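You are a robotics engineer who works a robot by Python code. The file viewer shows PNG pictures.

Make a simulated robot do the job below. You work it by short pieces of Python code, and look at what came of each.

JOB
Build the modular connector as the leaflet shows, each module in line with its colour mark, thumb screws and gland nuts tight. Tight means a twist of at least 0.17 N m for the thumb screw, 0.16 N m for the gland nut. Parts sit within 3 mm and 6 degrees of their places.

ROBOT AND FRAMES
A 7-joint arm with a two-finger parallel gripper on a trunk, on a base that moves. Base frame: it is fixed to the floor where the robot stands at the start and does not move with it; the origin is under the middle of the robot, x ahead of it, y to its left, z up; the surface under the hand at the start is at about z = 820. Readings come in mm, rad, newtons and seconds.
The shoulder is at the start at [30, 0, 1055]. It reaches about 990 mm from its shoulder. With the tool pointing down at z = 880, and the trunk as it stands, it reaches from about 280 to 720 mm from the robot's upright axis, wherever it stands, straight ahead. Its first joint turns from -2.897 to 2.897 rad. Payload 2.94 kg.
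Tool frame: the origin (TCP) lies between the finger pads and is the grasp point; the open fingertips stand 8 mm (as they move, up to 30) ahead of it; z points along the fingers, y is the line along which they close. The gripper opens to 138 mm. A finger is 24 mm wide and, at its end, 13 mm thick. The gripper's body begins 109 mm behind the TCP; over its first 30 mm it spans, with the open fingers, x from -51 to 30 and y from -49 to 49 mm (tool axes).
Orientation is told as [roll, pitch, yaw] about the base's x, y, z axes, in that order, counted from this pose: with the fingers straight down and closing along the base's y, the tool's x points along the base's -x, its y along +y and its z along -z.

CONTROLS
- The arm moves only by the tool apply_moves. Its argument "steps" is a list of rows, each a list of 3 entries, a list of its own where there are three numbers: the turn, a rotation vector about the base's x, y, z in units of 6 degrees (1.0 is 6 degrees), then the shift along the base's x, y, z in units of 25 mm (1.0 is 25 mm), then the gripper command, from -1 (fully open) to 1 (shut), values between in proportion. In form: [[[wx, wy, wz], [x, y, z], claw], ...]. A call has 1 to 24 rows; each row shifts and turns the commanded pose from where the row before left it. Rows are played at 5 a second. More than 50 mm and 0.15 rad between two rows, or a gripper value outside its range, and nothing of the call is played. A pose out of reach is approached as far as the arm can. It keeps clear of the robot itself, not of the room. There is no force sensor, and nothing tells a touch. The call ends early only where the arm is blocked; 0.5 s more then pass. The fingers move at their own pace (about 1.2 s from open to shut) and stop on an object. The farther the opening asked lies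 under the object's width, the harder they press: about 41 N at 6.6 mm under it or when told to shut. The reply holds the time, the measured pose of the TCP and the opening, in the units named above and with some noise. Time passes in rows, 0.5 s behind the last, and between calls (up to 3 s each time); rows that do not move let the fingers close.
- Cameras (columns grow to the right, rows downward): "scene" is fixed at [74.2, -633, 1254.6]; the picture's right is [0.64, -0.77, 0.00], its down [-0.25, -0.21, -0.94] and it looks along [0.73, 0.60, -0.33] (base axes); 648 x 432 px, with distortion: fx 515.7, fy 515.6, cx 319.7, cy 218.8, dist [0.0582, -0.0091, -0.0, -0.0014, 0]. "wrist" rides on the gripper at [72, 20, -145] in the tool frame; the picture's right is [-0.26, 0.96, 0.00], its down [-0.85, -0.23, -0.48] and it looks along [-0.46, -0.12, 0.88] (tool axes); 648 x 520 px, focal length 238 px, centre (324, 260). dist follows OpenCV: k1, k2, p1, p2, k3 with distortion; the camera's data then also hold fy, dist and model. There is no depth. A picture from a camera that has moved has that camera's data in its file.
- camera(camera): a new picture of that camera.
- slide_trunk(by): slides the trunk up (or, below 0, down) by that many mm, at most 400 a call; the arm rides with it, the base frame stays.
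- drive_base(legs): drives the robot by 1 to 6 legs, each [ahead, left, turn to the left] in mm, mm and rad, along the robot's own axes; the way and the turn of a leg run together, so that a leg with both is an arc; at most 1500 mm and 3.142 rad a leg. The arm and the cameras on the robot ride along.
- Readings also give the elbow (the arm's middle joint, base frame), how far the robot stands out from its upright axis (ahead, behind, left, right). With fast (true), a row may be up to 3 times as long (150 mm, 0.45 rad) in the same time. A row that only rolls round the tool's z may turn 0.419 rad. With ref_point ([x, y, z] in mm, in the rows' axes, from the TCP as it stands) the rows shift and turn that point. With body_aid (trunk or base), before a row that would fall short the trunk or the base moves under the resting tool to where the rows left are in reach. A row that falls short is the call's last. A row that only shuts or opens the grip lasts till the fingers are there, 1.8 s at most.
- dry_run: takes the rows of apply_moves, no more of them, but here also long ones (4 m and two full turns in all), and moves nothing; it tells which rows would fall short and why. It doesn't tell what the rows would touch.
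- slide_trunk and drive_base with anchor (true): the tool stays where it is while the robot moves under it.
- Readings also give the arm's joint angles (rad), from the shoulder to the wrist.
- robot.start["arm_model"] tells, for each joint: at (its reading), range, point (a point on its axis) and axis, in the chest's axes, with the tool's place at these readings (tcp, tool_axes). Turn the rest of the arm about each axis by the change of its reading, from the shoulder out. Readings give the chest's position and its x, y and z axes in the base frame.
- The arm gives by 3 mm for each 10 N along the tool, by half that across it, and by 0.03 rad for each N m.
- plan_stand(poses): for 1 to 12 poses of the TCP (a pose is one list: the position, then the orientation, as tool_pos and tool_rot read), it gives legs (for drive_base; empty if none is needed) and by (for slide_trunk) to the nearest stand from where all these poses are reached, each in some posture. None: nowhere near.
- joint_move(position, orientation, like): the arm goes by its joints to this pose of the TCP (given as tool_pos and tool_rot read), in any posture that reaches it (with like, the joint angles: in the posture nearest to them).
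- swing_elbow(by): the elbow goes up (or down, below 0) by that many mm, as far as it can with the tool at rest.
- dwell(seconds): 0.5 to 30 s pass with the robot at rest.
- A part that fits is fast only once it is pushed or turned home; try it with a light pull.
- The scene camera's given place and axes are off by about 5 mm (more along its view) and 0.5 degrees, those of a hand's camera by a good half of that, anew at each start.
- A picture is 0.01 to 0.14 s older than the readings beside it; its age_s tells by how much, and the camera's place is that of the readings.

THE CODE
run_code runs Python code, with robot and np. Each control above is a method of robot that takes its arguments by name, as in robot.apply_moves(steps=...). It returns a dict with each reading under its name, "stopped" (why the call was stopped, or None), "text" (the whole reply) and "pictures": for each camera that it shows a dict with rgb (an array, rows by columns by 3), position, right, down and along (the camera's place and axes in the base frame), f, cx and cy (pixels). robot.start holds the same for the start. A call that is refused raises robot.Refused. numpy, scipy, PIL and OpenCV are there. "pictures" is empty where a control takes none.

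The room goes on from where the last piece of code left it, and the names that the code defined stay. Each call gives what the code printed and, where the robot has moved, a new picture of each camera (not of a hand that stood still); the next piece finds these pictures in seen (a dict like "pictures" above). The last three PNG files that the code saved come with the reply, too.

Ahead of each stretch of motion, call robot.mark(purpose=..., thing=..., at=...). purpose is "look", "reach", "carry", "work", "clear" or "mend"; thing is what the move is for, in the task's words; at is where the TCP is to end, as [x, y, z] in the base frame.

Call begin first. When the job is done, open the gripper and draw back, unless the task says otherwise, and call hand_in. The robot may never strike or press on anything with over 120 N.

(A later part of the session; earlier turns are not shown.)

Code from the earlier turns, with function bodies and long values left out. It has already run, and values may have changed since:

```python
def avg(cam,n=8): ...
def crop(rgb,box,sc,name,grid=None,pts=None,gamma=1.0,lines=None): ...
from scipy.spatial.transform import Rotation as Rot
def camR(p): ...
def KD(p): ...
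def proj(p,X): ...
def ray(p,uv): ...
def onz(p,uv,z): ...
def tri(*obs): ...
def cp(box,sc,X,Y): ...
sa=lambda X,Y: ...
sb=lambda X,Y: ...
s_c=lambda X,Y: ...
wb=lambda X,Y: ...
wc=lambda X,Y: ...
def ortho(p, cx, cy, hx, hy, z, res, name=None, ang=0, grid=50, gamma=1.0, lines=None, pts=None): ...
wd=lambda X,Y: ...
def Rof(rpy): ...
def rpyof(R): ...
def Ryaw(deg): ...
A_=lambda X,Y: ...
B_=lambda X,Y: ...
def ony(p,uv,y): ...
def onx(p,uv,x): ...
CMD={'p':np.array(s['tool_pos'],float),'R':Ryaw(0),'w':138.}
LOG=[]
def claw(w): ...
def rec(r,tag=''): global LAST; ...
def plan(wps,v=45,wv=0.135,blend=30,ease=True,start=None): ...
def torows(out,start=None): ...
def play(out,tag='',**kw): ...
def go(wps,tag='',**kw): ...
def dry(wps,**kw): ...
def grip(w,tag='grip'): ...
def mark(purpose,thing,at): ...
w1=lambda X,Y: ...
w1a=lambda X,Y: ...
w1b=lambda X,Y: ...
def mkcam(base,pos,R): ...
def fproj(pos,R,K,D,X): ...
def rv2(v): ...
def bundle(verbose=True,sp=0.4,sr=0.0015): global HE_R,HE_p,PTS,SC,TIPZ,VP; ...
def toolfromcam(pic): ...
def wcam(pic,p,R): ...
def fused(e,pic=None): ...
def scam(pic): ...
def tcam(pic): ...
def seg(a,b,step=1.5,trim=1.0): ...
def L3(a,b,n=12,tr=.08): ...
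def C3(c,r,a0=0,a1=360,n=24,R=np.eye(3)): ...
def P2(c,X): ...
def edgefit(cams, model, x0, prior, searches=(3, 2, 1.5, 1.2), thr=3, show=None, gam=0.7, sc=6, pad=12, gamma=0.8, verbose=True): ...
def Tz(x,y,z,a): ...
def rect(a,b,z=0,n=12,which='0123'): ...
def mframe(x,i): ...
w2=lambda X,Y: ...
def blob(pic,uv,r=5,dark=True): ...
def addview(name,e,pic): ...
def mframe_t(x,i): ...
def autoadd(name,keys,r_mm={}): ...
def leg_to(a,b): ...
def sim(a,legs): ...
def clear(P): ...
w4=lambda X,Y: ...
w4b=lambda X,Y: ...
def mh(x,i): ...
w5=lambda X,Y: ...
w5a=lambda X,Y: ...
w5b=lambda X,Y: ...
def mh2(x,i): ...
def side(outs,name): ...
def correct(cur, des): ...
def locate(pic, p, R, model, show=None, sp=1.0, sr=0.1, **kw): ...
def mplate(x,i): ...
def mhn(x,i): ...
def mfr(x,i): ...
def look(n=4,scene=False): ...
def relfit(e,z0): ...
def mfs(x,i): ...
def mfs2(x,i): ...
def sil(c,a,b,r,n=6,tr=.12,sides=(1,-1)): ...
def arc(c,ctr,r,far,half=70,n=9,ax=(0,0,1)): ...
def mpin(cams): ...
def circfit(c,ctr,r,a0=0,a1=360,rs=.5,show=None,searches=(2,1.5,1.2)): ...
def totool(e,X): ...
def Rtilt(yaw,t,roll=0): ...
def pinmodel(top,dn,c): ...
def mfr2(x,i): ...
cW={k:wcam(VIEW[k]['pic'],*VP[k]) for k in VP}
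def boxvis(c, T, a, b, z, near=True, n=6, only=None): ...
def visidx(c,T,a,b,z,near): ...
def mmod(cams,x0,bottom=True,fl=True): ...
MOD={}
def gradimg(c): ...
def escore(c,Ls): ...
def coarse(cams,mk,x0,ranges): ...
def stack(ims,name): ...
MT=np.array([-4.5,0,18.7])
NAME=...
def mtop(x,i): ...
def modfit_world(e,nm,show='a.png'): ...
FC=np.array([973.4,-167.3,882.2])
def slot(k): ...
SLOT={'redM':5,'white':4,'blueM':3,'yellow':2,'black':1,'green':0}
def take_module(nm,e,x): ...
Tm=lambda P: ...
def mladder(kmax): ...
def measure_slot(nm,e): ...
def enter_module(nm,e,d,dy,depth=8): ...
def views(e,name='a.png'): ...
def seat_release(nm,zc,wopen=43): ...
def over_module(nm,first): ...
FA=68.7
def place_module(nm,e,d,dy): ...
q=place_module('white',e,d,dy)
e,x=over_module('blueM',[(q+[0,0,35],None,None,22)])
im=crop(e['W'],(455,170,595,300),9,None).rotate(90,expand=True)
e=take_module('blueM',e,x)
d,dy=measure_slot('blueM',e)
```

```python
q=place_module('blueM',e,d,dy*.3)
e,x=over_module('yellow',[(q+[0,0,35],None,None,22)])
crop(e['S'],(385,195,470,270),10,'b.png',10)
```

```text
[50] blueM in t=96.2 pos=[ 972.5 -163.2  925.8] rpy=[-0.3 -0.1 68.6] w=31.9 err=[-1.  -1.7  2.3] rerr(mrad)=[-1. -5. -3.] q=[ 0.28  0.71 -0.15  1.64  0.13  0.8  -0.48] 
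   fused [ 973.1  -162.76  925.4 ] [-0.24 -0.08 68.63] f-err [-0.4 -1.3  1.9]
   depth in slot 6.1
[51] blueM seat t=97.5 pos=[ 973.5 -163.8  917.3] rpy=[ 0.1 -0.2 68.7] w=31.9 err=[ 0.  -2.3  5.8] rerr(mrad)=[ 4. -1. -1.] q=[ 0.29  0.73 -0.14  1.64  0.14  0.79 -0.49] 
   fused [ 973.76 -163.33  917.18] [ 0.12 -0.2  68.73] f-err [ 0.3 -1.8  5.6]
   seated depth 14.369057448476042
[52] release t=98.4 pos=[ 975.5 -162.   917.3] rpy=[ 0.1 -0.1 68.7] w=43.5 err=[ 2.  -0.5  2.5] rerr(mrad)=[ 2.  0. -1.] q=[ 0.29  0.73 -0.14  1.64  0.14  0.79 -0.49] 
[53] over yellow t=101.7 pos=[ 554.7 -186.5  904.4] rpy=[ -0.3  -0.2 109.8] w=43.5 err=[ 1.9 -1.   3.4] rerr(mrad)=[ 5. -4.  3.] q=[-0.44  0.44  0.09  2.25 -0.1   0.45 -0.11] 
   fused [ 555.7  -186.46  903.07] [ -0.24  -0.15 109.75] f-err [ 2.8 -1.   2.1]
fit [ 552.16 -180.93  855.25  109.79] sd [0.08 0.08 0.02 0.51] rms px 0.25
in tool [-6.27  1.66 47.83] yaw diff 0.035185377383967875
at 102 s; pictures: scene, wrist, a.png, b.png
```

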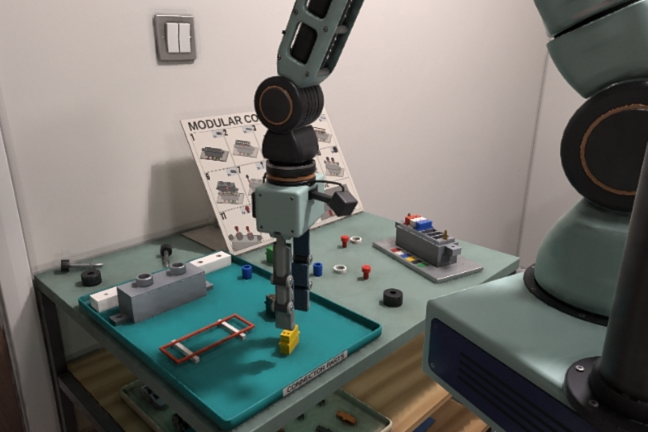

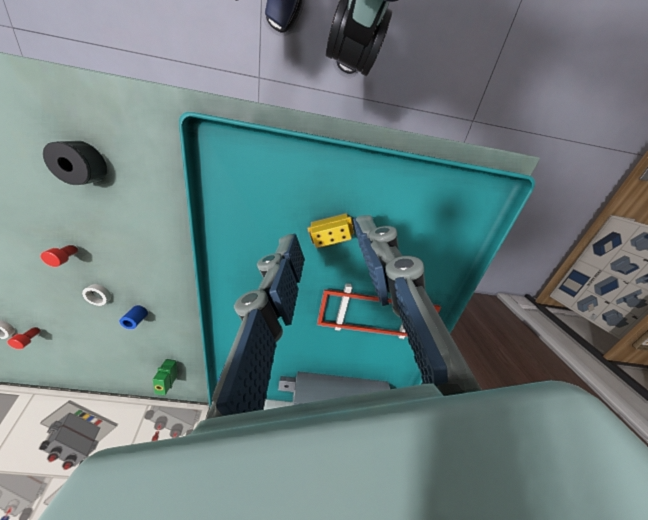

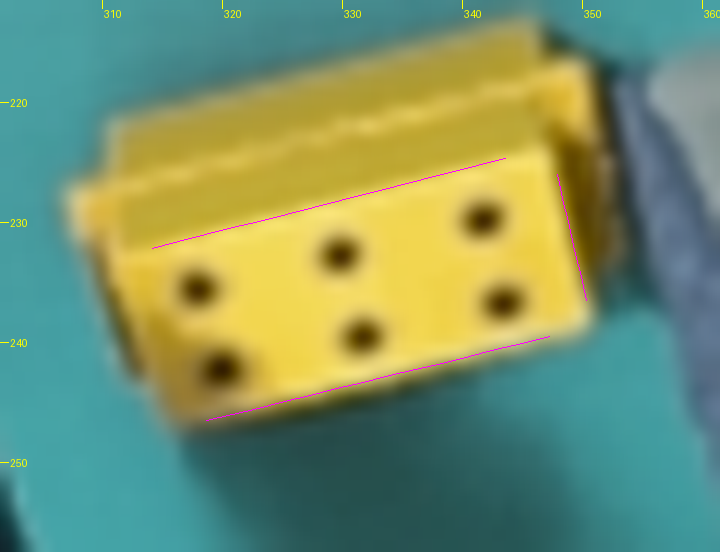

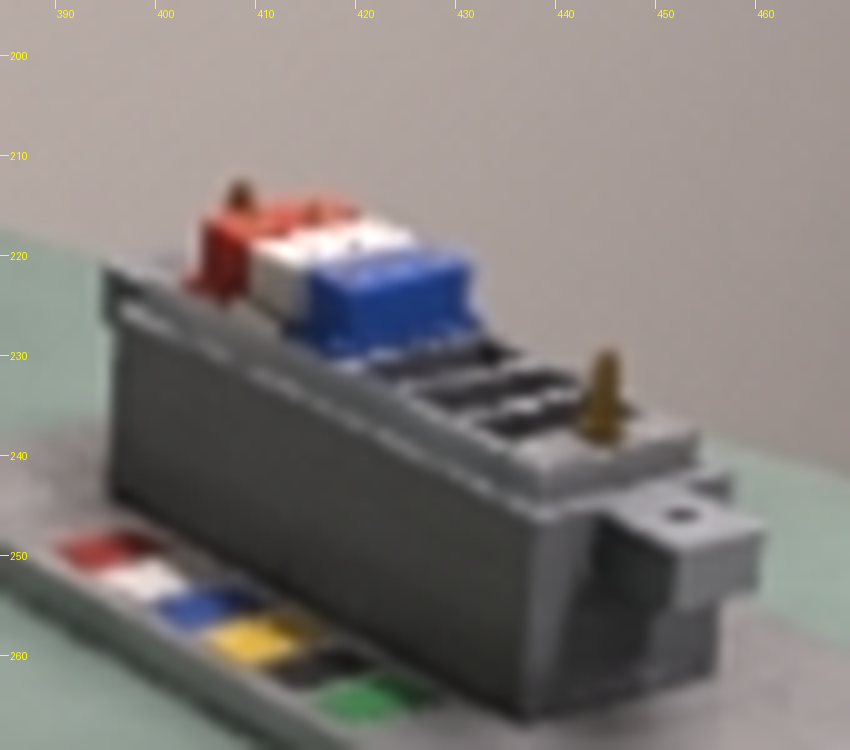

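```python
e=take_module('yellow',e,x); d,dy=measure_slot('yellow',e)
```

```text
[54] grip yellow t=103.9 pos=[ 552.1 -183.9  873.5] rpy=[ -0.2  -0.2 109.7] w=31.9 err=[1.3 0.3 1.7] rerr(mrad)=[ 4. -2.  1.] q=[-0.45  0.53  0.07  2.25 -0.11  0.37 -0.09] 
   fused [ 552.83 -184.13  873.11] [ -0.2   -0.1  109.74] f-err [2.  0.1 1.3]
[55] yellow over slot t=107.4 pos=[ 970.7 -179.5  940.1] rpy=[-0.3 -0.1 68.8] w=31.9 err=[ 1.9 -0.6  1.2] rerr(mrad)=[-0. -6.  1.] q=[ 0.27  0.65 -0.18  1.7   0.15  0.8  -0.52] 
   fused [ 971.04 -179.16  939.29] [-0.32 -0.08 68.74] f-err [ 2.3 -0.3  0.4]
fit [-4.46 17.86 -0.02 -0.19  7.2 ] sd [0.1  0.02 0.25 0.34 0.19] rms px 0.37
fit [ 973.23 -166.73  882.07   68.69    7.17   17.33] sd [0.15 0.09 0.28 0.23 0.05 0.06] rms px 0.19
slot-bottom [-2.83  0.3  -9.37] dyaw -0.04765524606621341
at 107 s; pictures: scene, wrist, t.png, a.png
```

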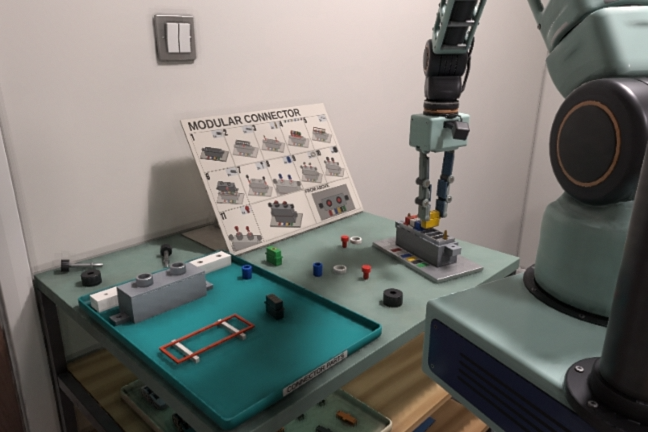

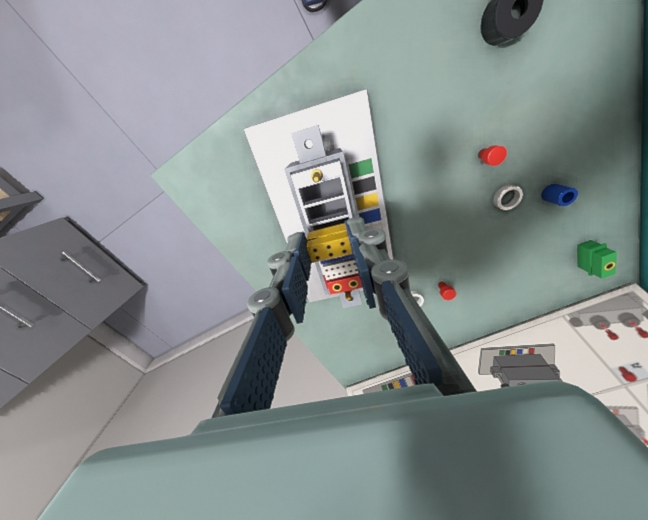

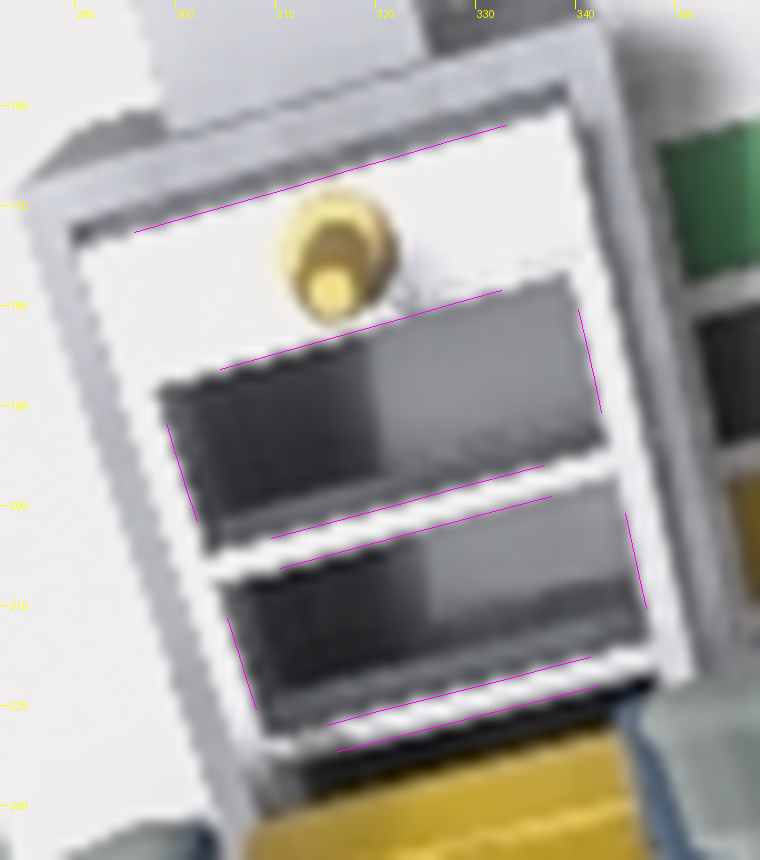

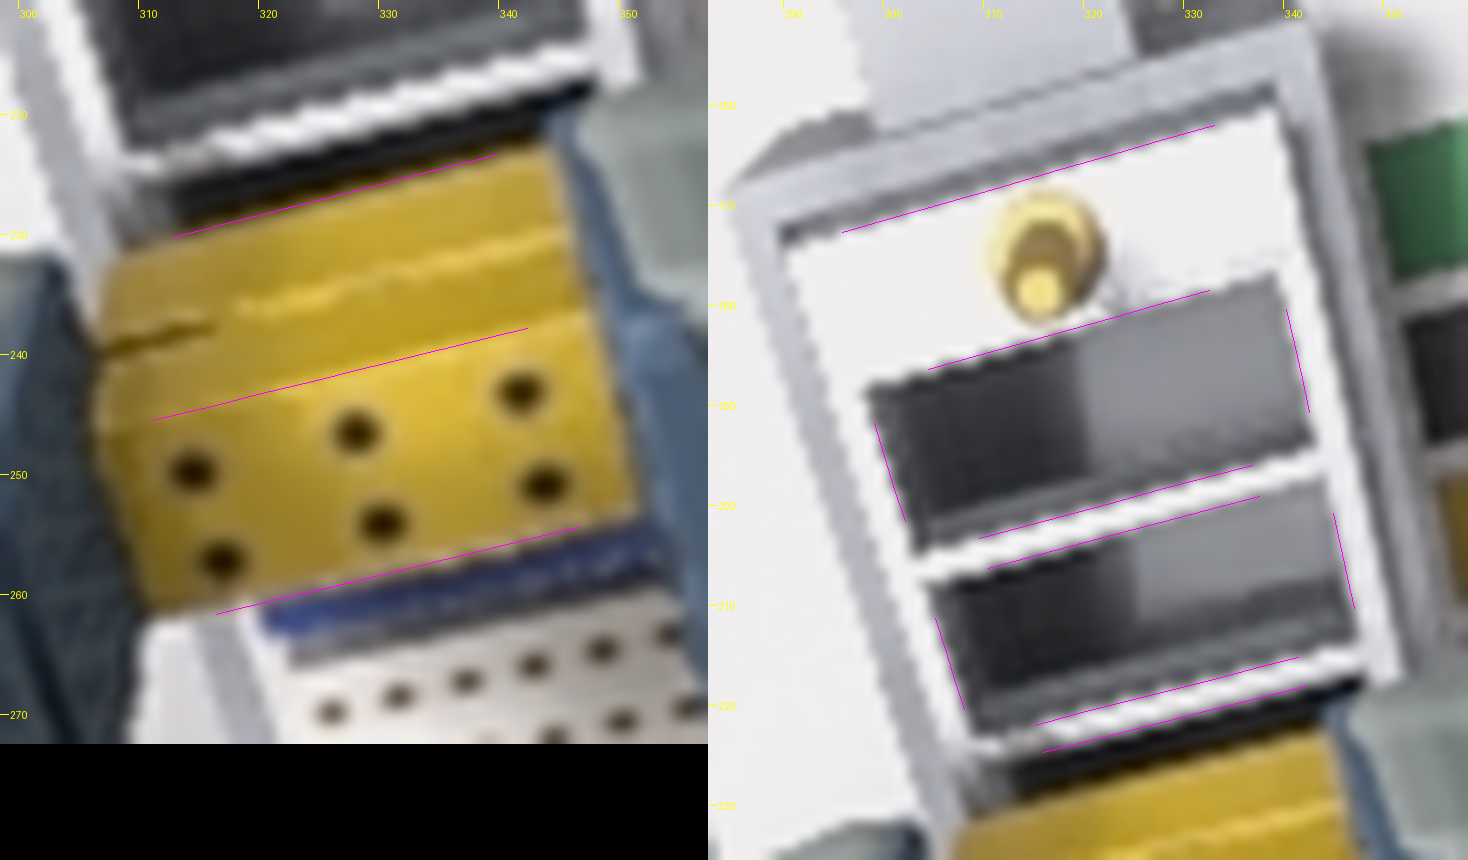

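```python
def relax(e,d):
    er=e['fp']-e['cp']; d=d.copy(); d[:2]+=.5*(er[:2]-[-.1,-.9]); return d
q=place_module('yellow',e,relax(e,d),0)
e,x=over_module('black',[(q+[0,0,35],None,None,22)])
crop(e['S'],(385,195,470,270),10,'b.png',10)
```

```text
[56] yellow in t=109.0 pos=[ 967.6 -180.8  924.3] rpy=[-0.3 -0.2 68.8] w=31.9 err=[ 0.5 -2.5  1.3] rerr(mrad)=[ 1. -7.  1.] q=[ 0.27  0.68 -0.18  1.71  0.15  0.77 -0.52] 
   fused [ 968.36 -179.9   923.45] [-0.32 -0.16 68.8 ] f-err [ 1.2 -1.6  0.4]
   depth in slot 6.5
[57] yellow seat t=110.2 pos=[ 968.7 -178.2  914.8] rpy=[-0.2 -0.3 68.8] w=31.9 err=[1.6 0.1 4.9] rerr(mrad)=[ 4. -5.  2.] q=[ 0.27  0.69 -0.17  1.71  0.16  0.74 -0.52] 
   fused [ 968.46 -178.69  914.48] [-0.19 -0.3  68.81] f-err [ 1.3 -0.4  4.6]
   seated depth 15.437759490805547
[58] release t=111.1 pos=[ 968.6 -178.3  914.4] rpy=[-0.2 -0.2 68.8] w=43.8 err=[ 1.5 -0.   1.2] rerr(mrad)=[ 3. -4.  2.] q=[ 0.27  0.69 -0.17  1.71  0.16  0.74 -0.52] 
[59] over black t=114.7 pos=[597.9 -98.4 904.6] rpy=[ -0.1  -0.5 -14.4] w=43.8 err=[-2.2 -0.9  3.9] rerr(mrad)=[-4. -7.  1.] q=[-0.75  0.64 -0.45  1.96  0.43  0.65  1.48] 
   fused [598.82 -97.34 903.01] [ -0.13  -0.45 -14.45] f-err [-1.3  0.1  2.3]
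fit [603.84 -98.63 855.04 -15.16] sd [0.12 0.09 0.02 0.77] rms px 0.44
in tool [-4.8   0.12 48.01] yaw diff -0.7105523712705288
at 115 s; pictures: scene, wrist, a.png, b.png
```

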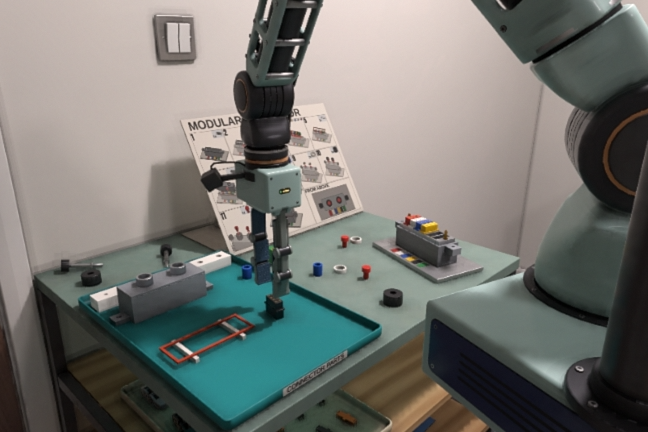

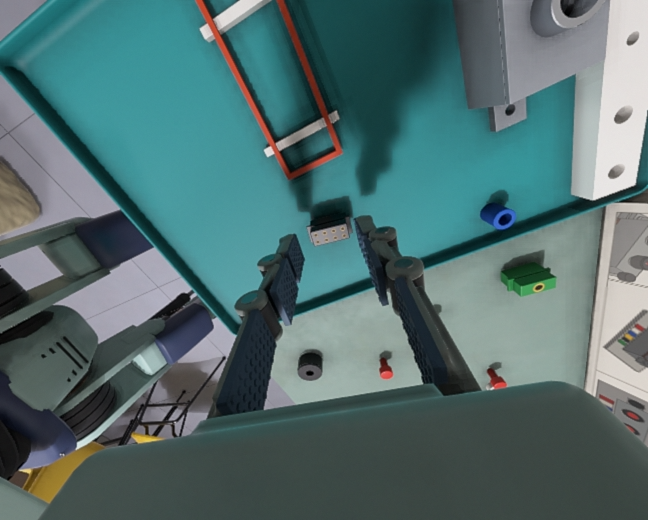

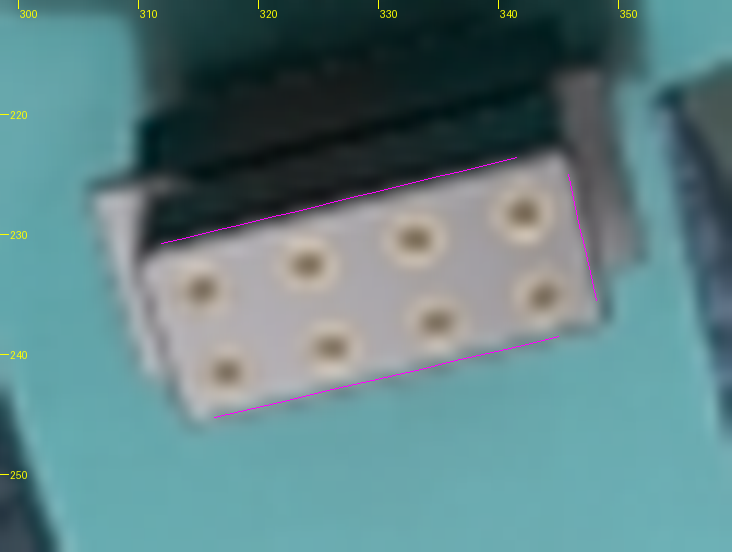

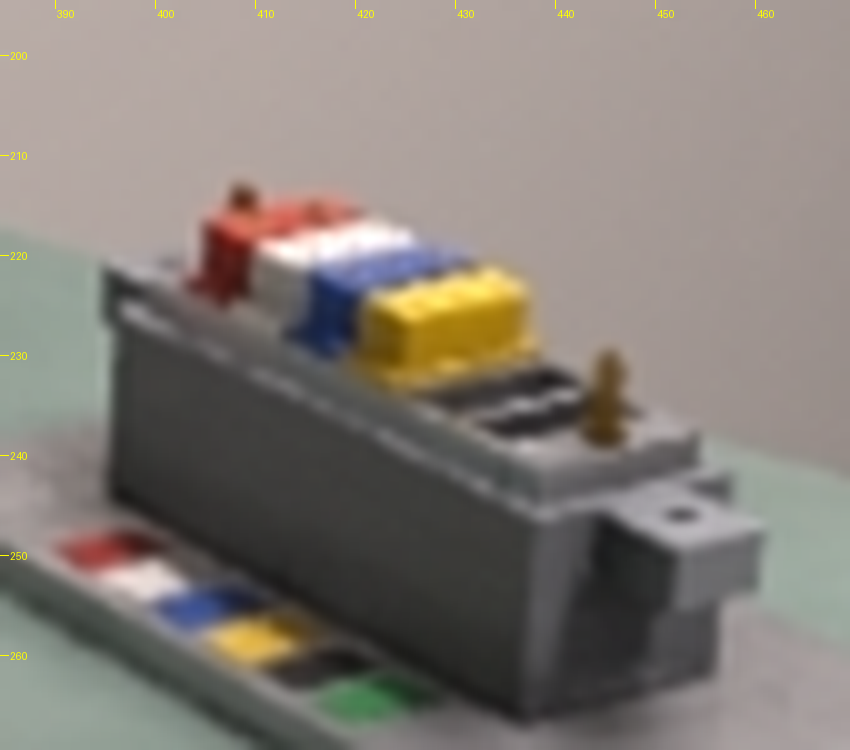

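```python
x[3]=-14.7; x[1]+=.3
e=take_module('black',e,x); d,dy=measure_slot('black',e)
```

```text
[60] grip black t=117.3 pos=[600.2 -98.3 872.9] rpy=[ -0.1  -0.5 -14.3] w=32.0 err=[-0.6 -1.   1.4] rerr(mrad)=[-4. -7.  7.] q=[-0.72  0.7  -0.41  1.96  0.47  0.59  1.45] 
   fused [600.63 -97.77 873.29] [ -0.09  -0.45 -14.37] f-err [-0.1 -0.5  1.8]
[61] black over slot t=121.4 pos=[ 963.7 -194.7  942. ] rpy=[-0.1 -0.2 68.6] w=32.0 err=[1.1 0.1 3.1] rerr(mrad)=[ 3. -3. -1.] q=[ 0.24  0.62 -0.23  1.76  0.19  0.78 -0.56] 
   fused [ 963.69 -194.89  941.64] [-0.07 -0.18 68.68] f-err [ 1.1 -0.1  2.7]
fit [-3.51 18.25  0.02  0.17  6.94] sd [0.07 0.02 0.25 0.31 0.17] rms px 0.26
fit [ 973.38 -166.64  882.12   68.78    7.13   17.42] sd [0.23 0.12 0.28 0.27 0.07 0.08] rms px 0.23
slot-bottom [ -0.89   1.18 -11.27] dyaw 0.10305445543266956
at 121 s; pictures: scene, wrist, t.png, a.png
```

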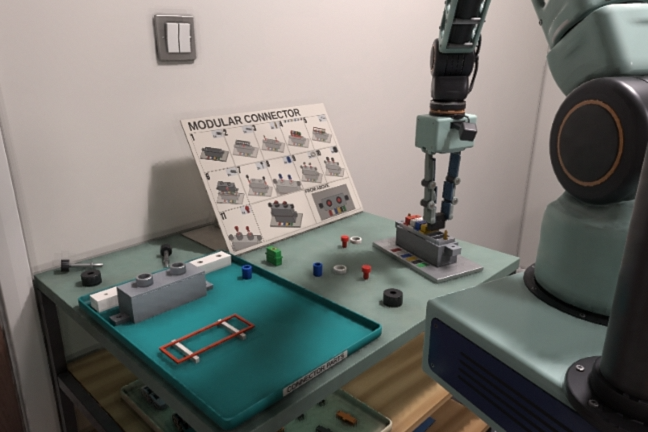

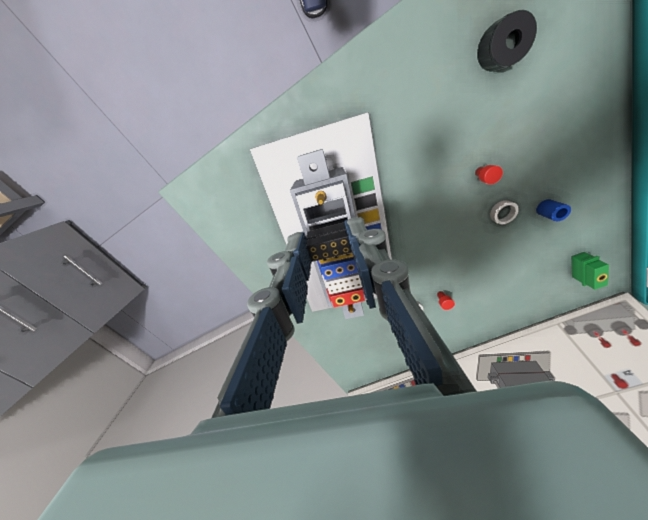

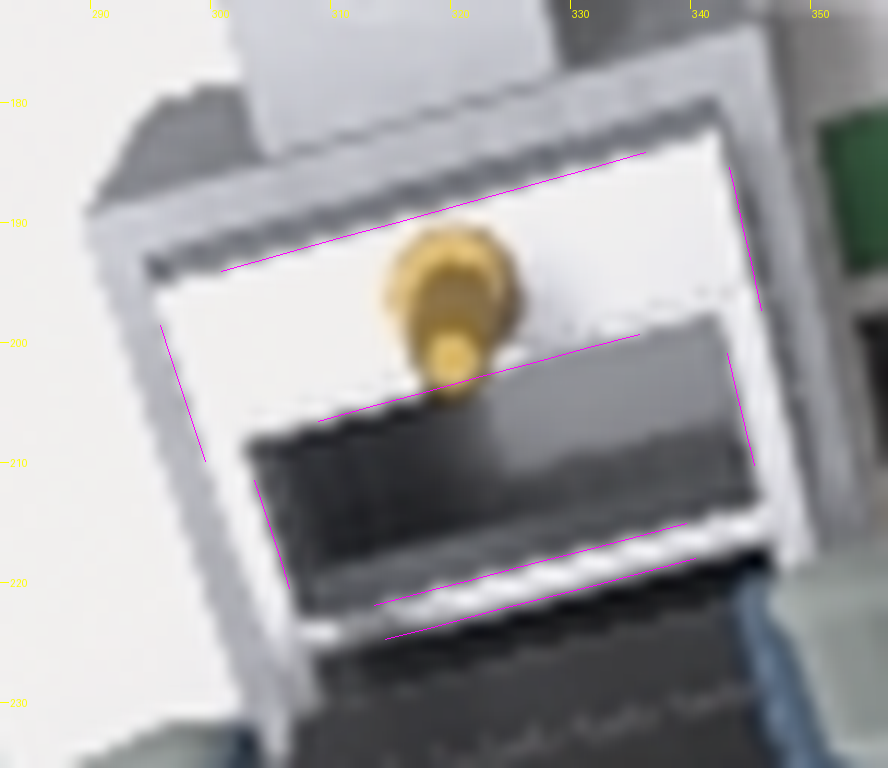

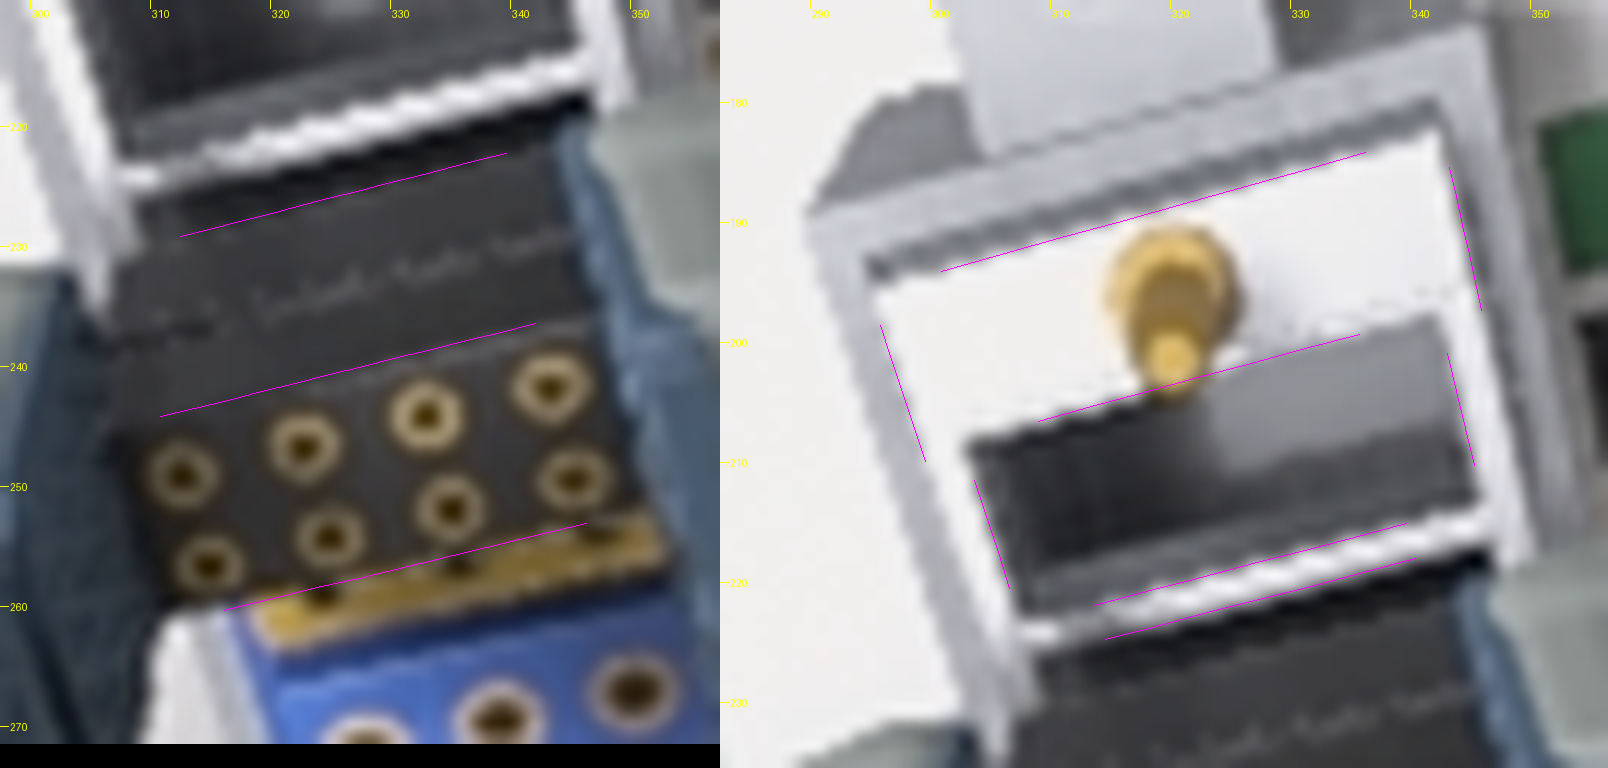

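```python
dd=(relax(e,d)+d)/2
q=place_module('black',e,dd,0)
e,x=over_module('green',[(q+[0,0,35],None,None,22)])
crop(e['S'],(385,195,470,270),10,'b.png',10)
```

```text
[62] black in t=122.8 pos=[ 963.5 -194.7  925. ] rpy=[-0.1 -0.1 68.6] w=32.0 err=[ 1.5 -1.3  3.9] rerr(mrad)=[ 1. -3. -1.] q=[ 0.25  0.65 -0.22  1.76  0.2   0.74 -0.57] 
   fused [ 963.64 -194.19  923.99] [-0.08 -0.08 68.63] f-err [ 1.6 -0.8  2.9]
   depth in slot 6.4
[63] black seat t=123.7 pos=[ 962.7 -193.4  914.5] rpy=[-0.1 -0.2 68.6] w=32.0 err=[ 0.7 -0.   4.1] rerr(mrad)=[ 3. -3. -1.] q=[ 0.25  0.67 -0.22  1.77  0.2   0.72 -0.57] 
   fused [ 963.34 -194.22  913.78] [-0.11 -0.17 68.61] f-err [ 1.3 -0.8  3.4]
   seated depth 16.580977444723658
[64] release t=124.6 pos=[ 963.7 -194.4  918. ] rpy=[-0.1 -0.2 68.6] w=43.5 err=[ 1.7 -1.   4.3] rerr(mrad)=[ 3. -3. -1.] q=[ 0.25  0.67 -0.22  1.77  0.2   0.72 -0.57] 
[65] over green t=128.2 pos=[753.5  51.5 898.6] rpy=[-0.1 -0.4 -8.9] w=43.5 err=[3.1 0.2 1. ] rerr(mrad)=[-3. -7.  1.] q=[-0.39  1.01 -0.47  1.23  0.46  1.01  1.23] 
   fused [753.44  51.49 898.55] [-0.03 -0.37 -8.92] f-err [3.1 0.2 0.9]
fit [755.04  51.51 851.91  -8.85] sd [0.07 0.11 0.02 0.49] rms px 0.41
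in tool [-1.27  0.29 46.65] yaw diff 0.0663118022511604
at 128 s; pictures: scene, wrist, a.png, b.png
```

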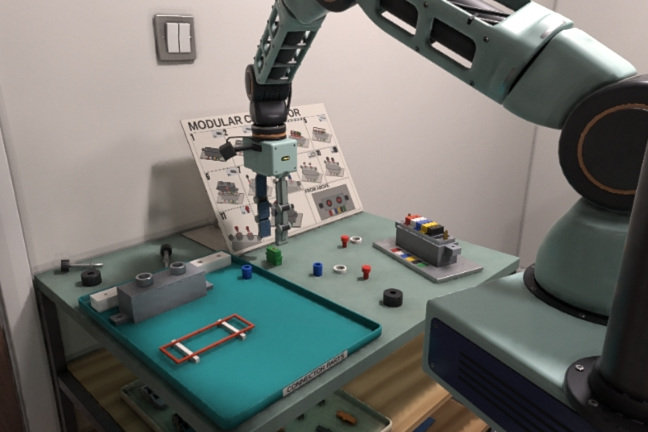

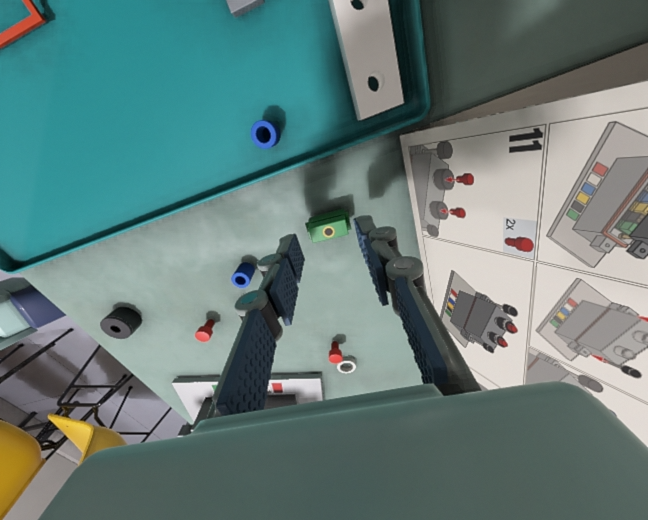

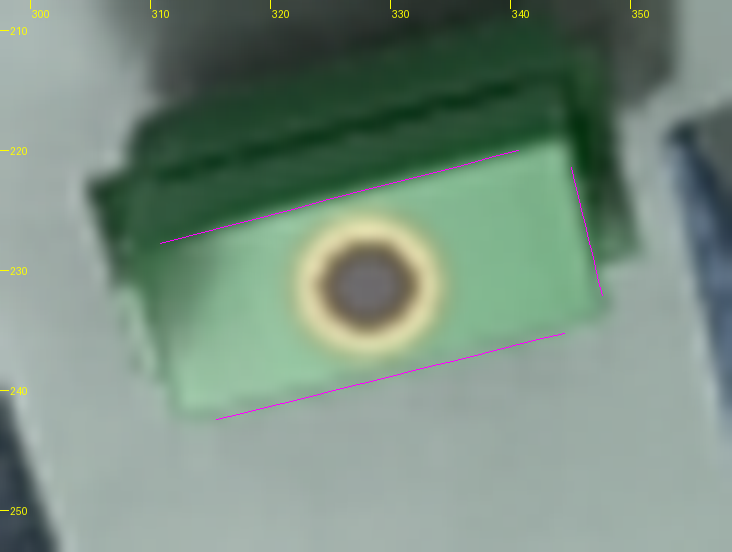

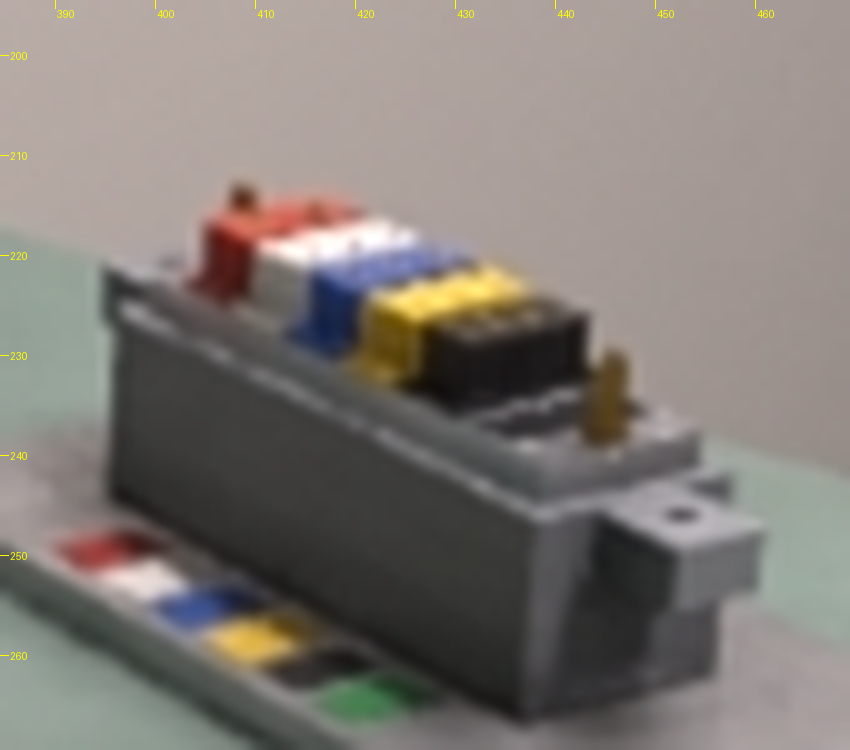

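```python
def take_module(nm,e,x,hov=8):
    Rd=Ryaw(x[3]); p,R=correct((e['fp'],e['fR']),(x[:3]-Rd@MT,Rd))
    R=rv2([0,0,Rot.from_matrix(R@CMD['R'].T).as_rotvec()[2]])@CMD['R']
    out=plan([(p,R,43,13)]); out+=[(p,R,22)]*3
    g=play(out,'grip '+nm); g=look(4)
    Rs=Ryaw(FA); pd=slot(SLOT[nm])+[0,0,30]-Rs@MT+[-.8,.7,0]
    mark('carry',NAME[nm],pd-[0,0,16])
    d=pd-p; d[2]=0; L=np.linalg.norm(d)
    wps=[(p+[0,0,45],None,None,22),(np.r_[(p+d*min(.5,60/L))[:2],962],rv2(Rot.from_matrix(Rs@R.T).as_rotvec()*.2)@R,None)]
    wps+=[(np.r_[(pd-d/L*12)[:2],972],Rs,None),(pd+[0,0,hov],None,None,14)]
    e=go(wps,nm+' over slot'); e=look(6,True); e['g']=g; return e
x[0]+=.7
e=take_module('green',e,x,20); d,dy=measure_slot('green',e)
```

```text
[66] grip green t=130.4 pos=[749.8  51.2 873. ] rpy=[ 0.1 -0.3 -8.9] w=32.0 err=[ 1.6 -0.8  3.3] rerr(mrad)=[ 0. -6. -0.] q=[-0.4   1.05 -0.47  1.23  0.49  0.97  1.22] 
   fused [750.51  51.2  872.39] [ 0.03 -0.32 -8.9 ] f-err [ 2.3 -0.8  2.7]
[67] green over slot t=134.1 pos=[ 955.9 -210.7  952.9] rpy=[-0.1 -0.2 69.1] w=32.0 err=[ 0.3 -0.8  2. ] rerr(mrad)=[ 3. -2.  7.] q=[ 0.23  0.57 -0.26  1.82  0.2   0.77 -0.59] 
   fused [ 956.45 -210.51  952.57] [-0.02 -0.21 69.08] f-err [ 0.8 -0.6  1.7]
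fit [-4.23 20.48  0.18 -0.09  7.05] sd [0.09 0.02 0.31 0.29 0.17] rms px 0.36
fit [ 974.09 -166.24  881.96   68.91    6.9    17.35] sd [0.35 0.2  0.41 0.37 0.18 0.1 ] rms px 0.36
slot-bottom [  0.74   0.45 -20.14] dyaw -0.16150396329126693
at 134 s; pictures: scene, wrist, t.png, a.png
```

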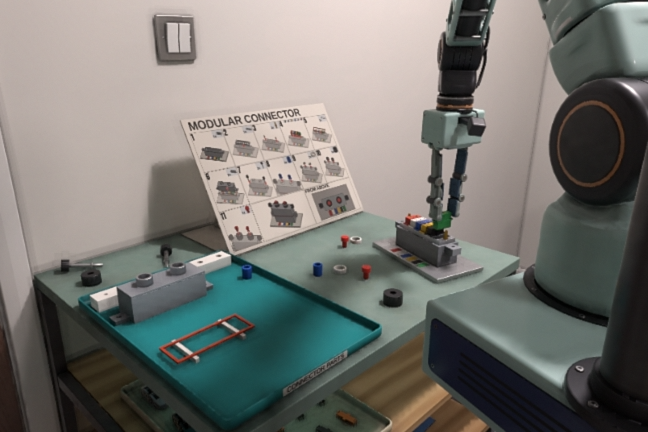

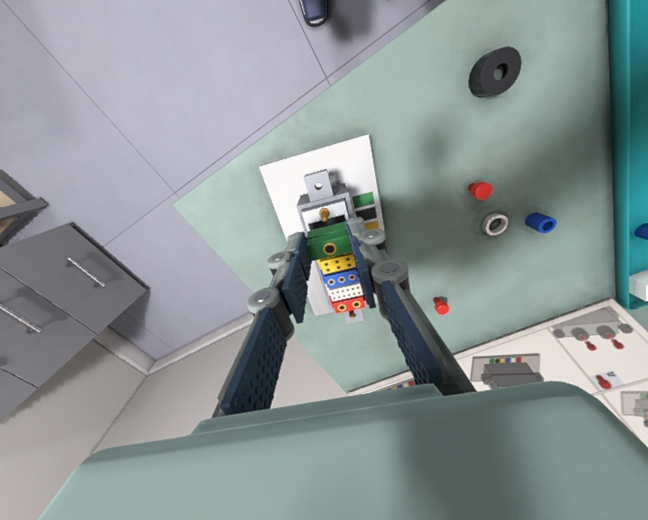

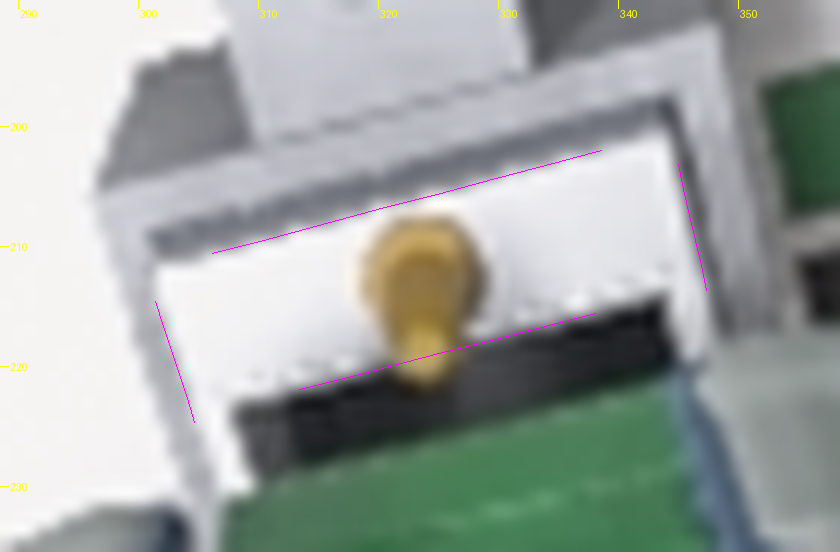

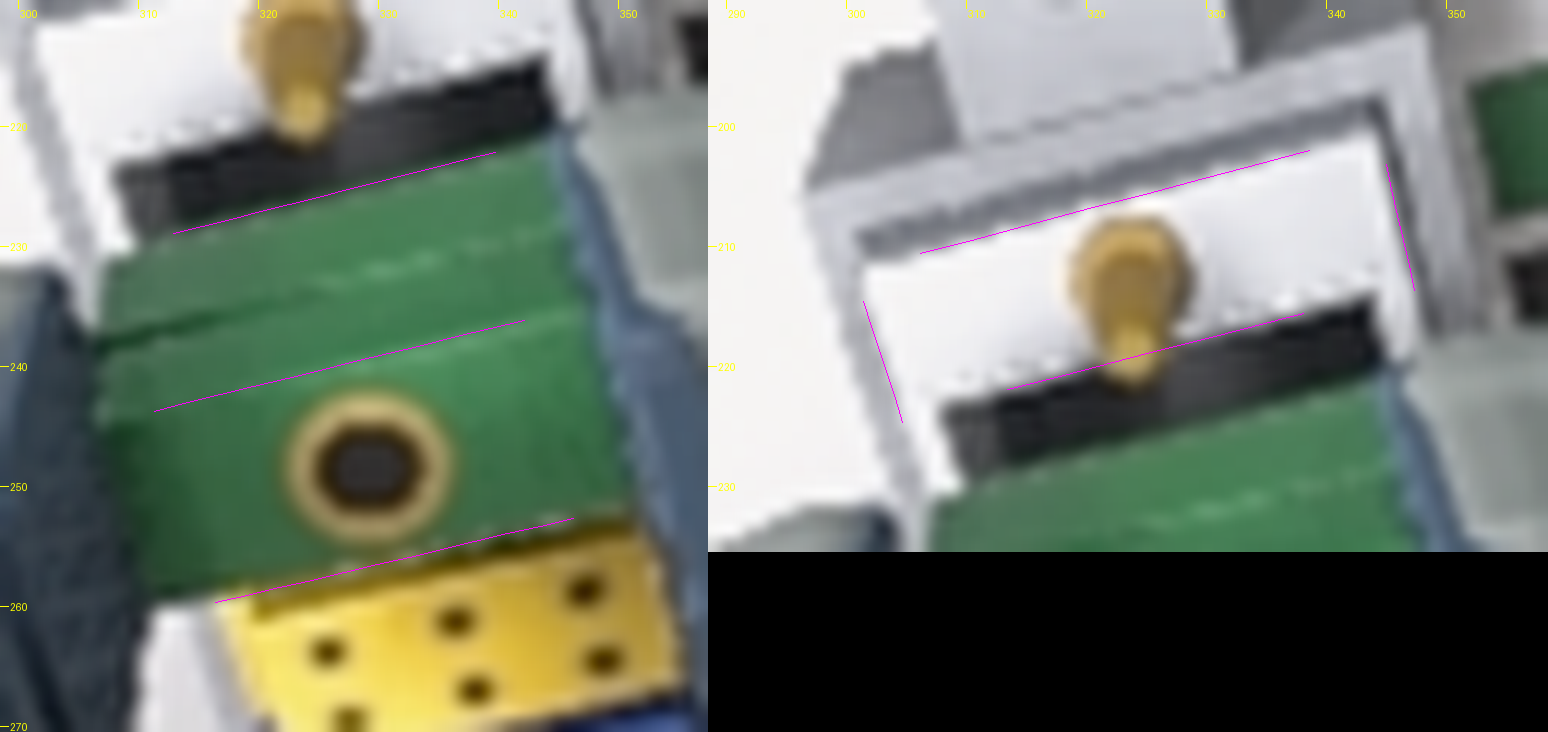

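```python
q=place_module('green',e,d+[0,.1,0],-.2); e=look(4,True); eM=e
def mgask(cams,x0):
    T0=Tz(*x0[:4])
    def m(x,i):
        T=Tz(*x[:4]); c=cams[i]; L=[]
        no=visidx(c,T0,x0[4],x0[5],0,True)
        for j in range(4):
            nx,ny=[(1,0),(-1,0),(0,1),(0,-1)][j]
            mid=T0([nx*x0[4],ny*x0[5],0]); nn=T0([nx,ny,0])-T0([0,0,0]); facing=nn@(c['position']-mid)>0
            zo,zi=(-x[8],0) if facing else (0,-x[8])
            if nx: L+=[T(L3([nx*x[4],-20,zo],[nx*x[4],20,zo],8)),T(L3([nx*x[6],-17,zi],[nx*x[6],17,zi],8))]
            else:
                for a,b in((-60,-47),(-33,33),(47,60)):
                    n=12 if b-a>30 else 3
                    L+=[T(L3([a,ny*x[5],zo],[b,ny*x[5],zo],n)),T(L3([a,ny*x[7],zi],[b,ny*x[7],zi],n))]
        return L
    return m
g0=(PTS['gask1']+PTS['gask3'])/2; print(PTS['gask1'],PTS['gask2'],PTS['gask3'])
cams=[cW['W0'],cW['W15'],LOG[41]['c'],cW['W3']]
x0=[*g0,-5.2,66.5,25,62.3,21,3]
xg=edgefit(cams,mgask(cams,x0),x0,[2,2,2,2,2,2,2,2,1],searches=(2,1.5,1.2),show='a.png')
views(e,'b.png')
```

```text
[68] green in t=135.9 pos=[ 956.5 -210.   926.8] rpy=[ 0.  -0.1 69.2] w=32.0 err=[ 0.1 -0.7  2.5] rerr(mrad)=[ 2. -1. 12.] q=[ 0.24  0.62 -0.25  1.82  0.22  0.72 -0.61] 
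   fused [ 957.13 -209.93  926.26] [ 0.03 -0.11 69.16] f-err [ 0.8 -0.6  2. ]
   depth in slot 6.2
[69] green seat t=137.1 pos=[ 957.3 -210.   917.5] rpy=[-0.1 -0.2 69.1] w=32.0 err=[ 0.9 -0.7  5.1] rerr(mrad)=[ 3. -2. 10.] q=[ 0.25  0.64 -0.24  1.82  0.22  0.7  -0.61] 
   fused [ 957.31 -209.66  917.05] [-0.04 -0.19 69.06] f-err [ 0.9 -0.3  4.6]
   seated depth 15.380755353398627
[70] release t=138.0 pos=[ 957.4 -209.1  917.7] rpy=[ 0.  -0.2 68.5] w=43.5 err=[1.  0.2 2. ] rerr(mrad)=[ 3. -1. -0.] q=[ 0.24  0.64 -0.24  1.82  0.23  0.7  -0.61] 
   fused [ 957.86 -209.87  917.68] [-0.02 -0.11 68.53] f-err [ 1.5 -0.5  2. ]
[422.49 -95.22 833.63] [425.67 -50.69 834.66] [553.78 -61.14 833.81]
fit [488.11 -78.24 834.26  -4.93  66.19  25.21  61.91  20.77   2.06] sd [0.04 0.03 0.1  0.05 0.06 0.06 0.07 0.06 0.18] rms px 0.39
at 138 s; pictures: scene, wrist, a.png, b.png
```

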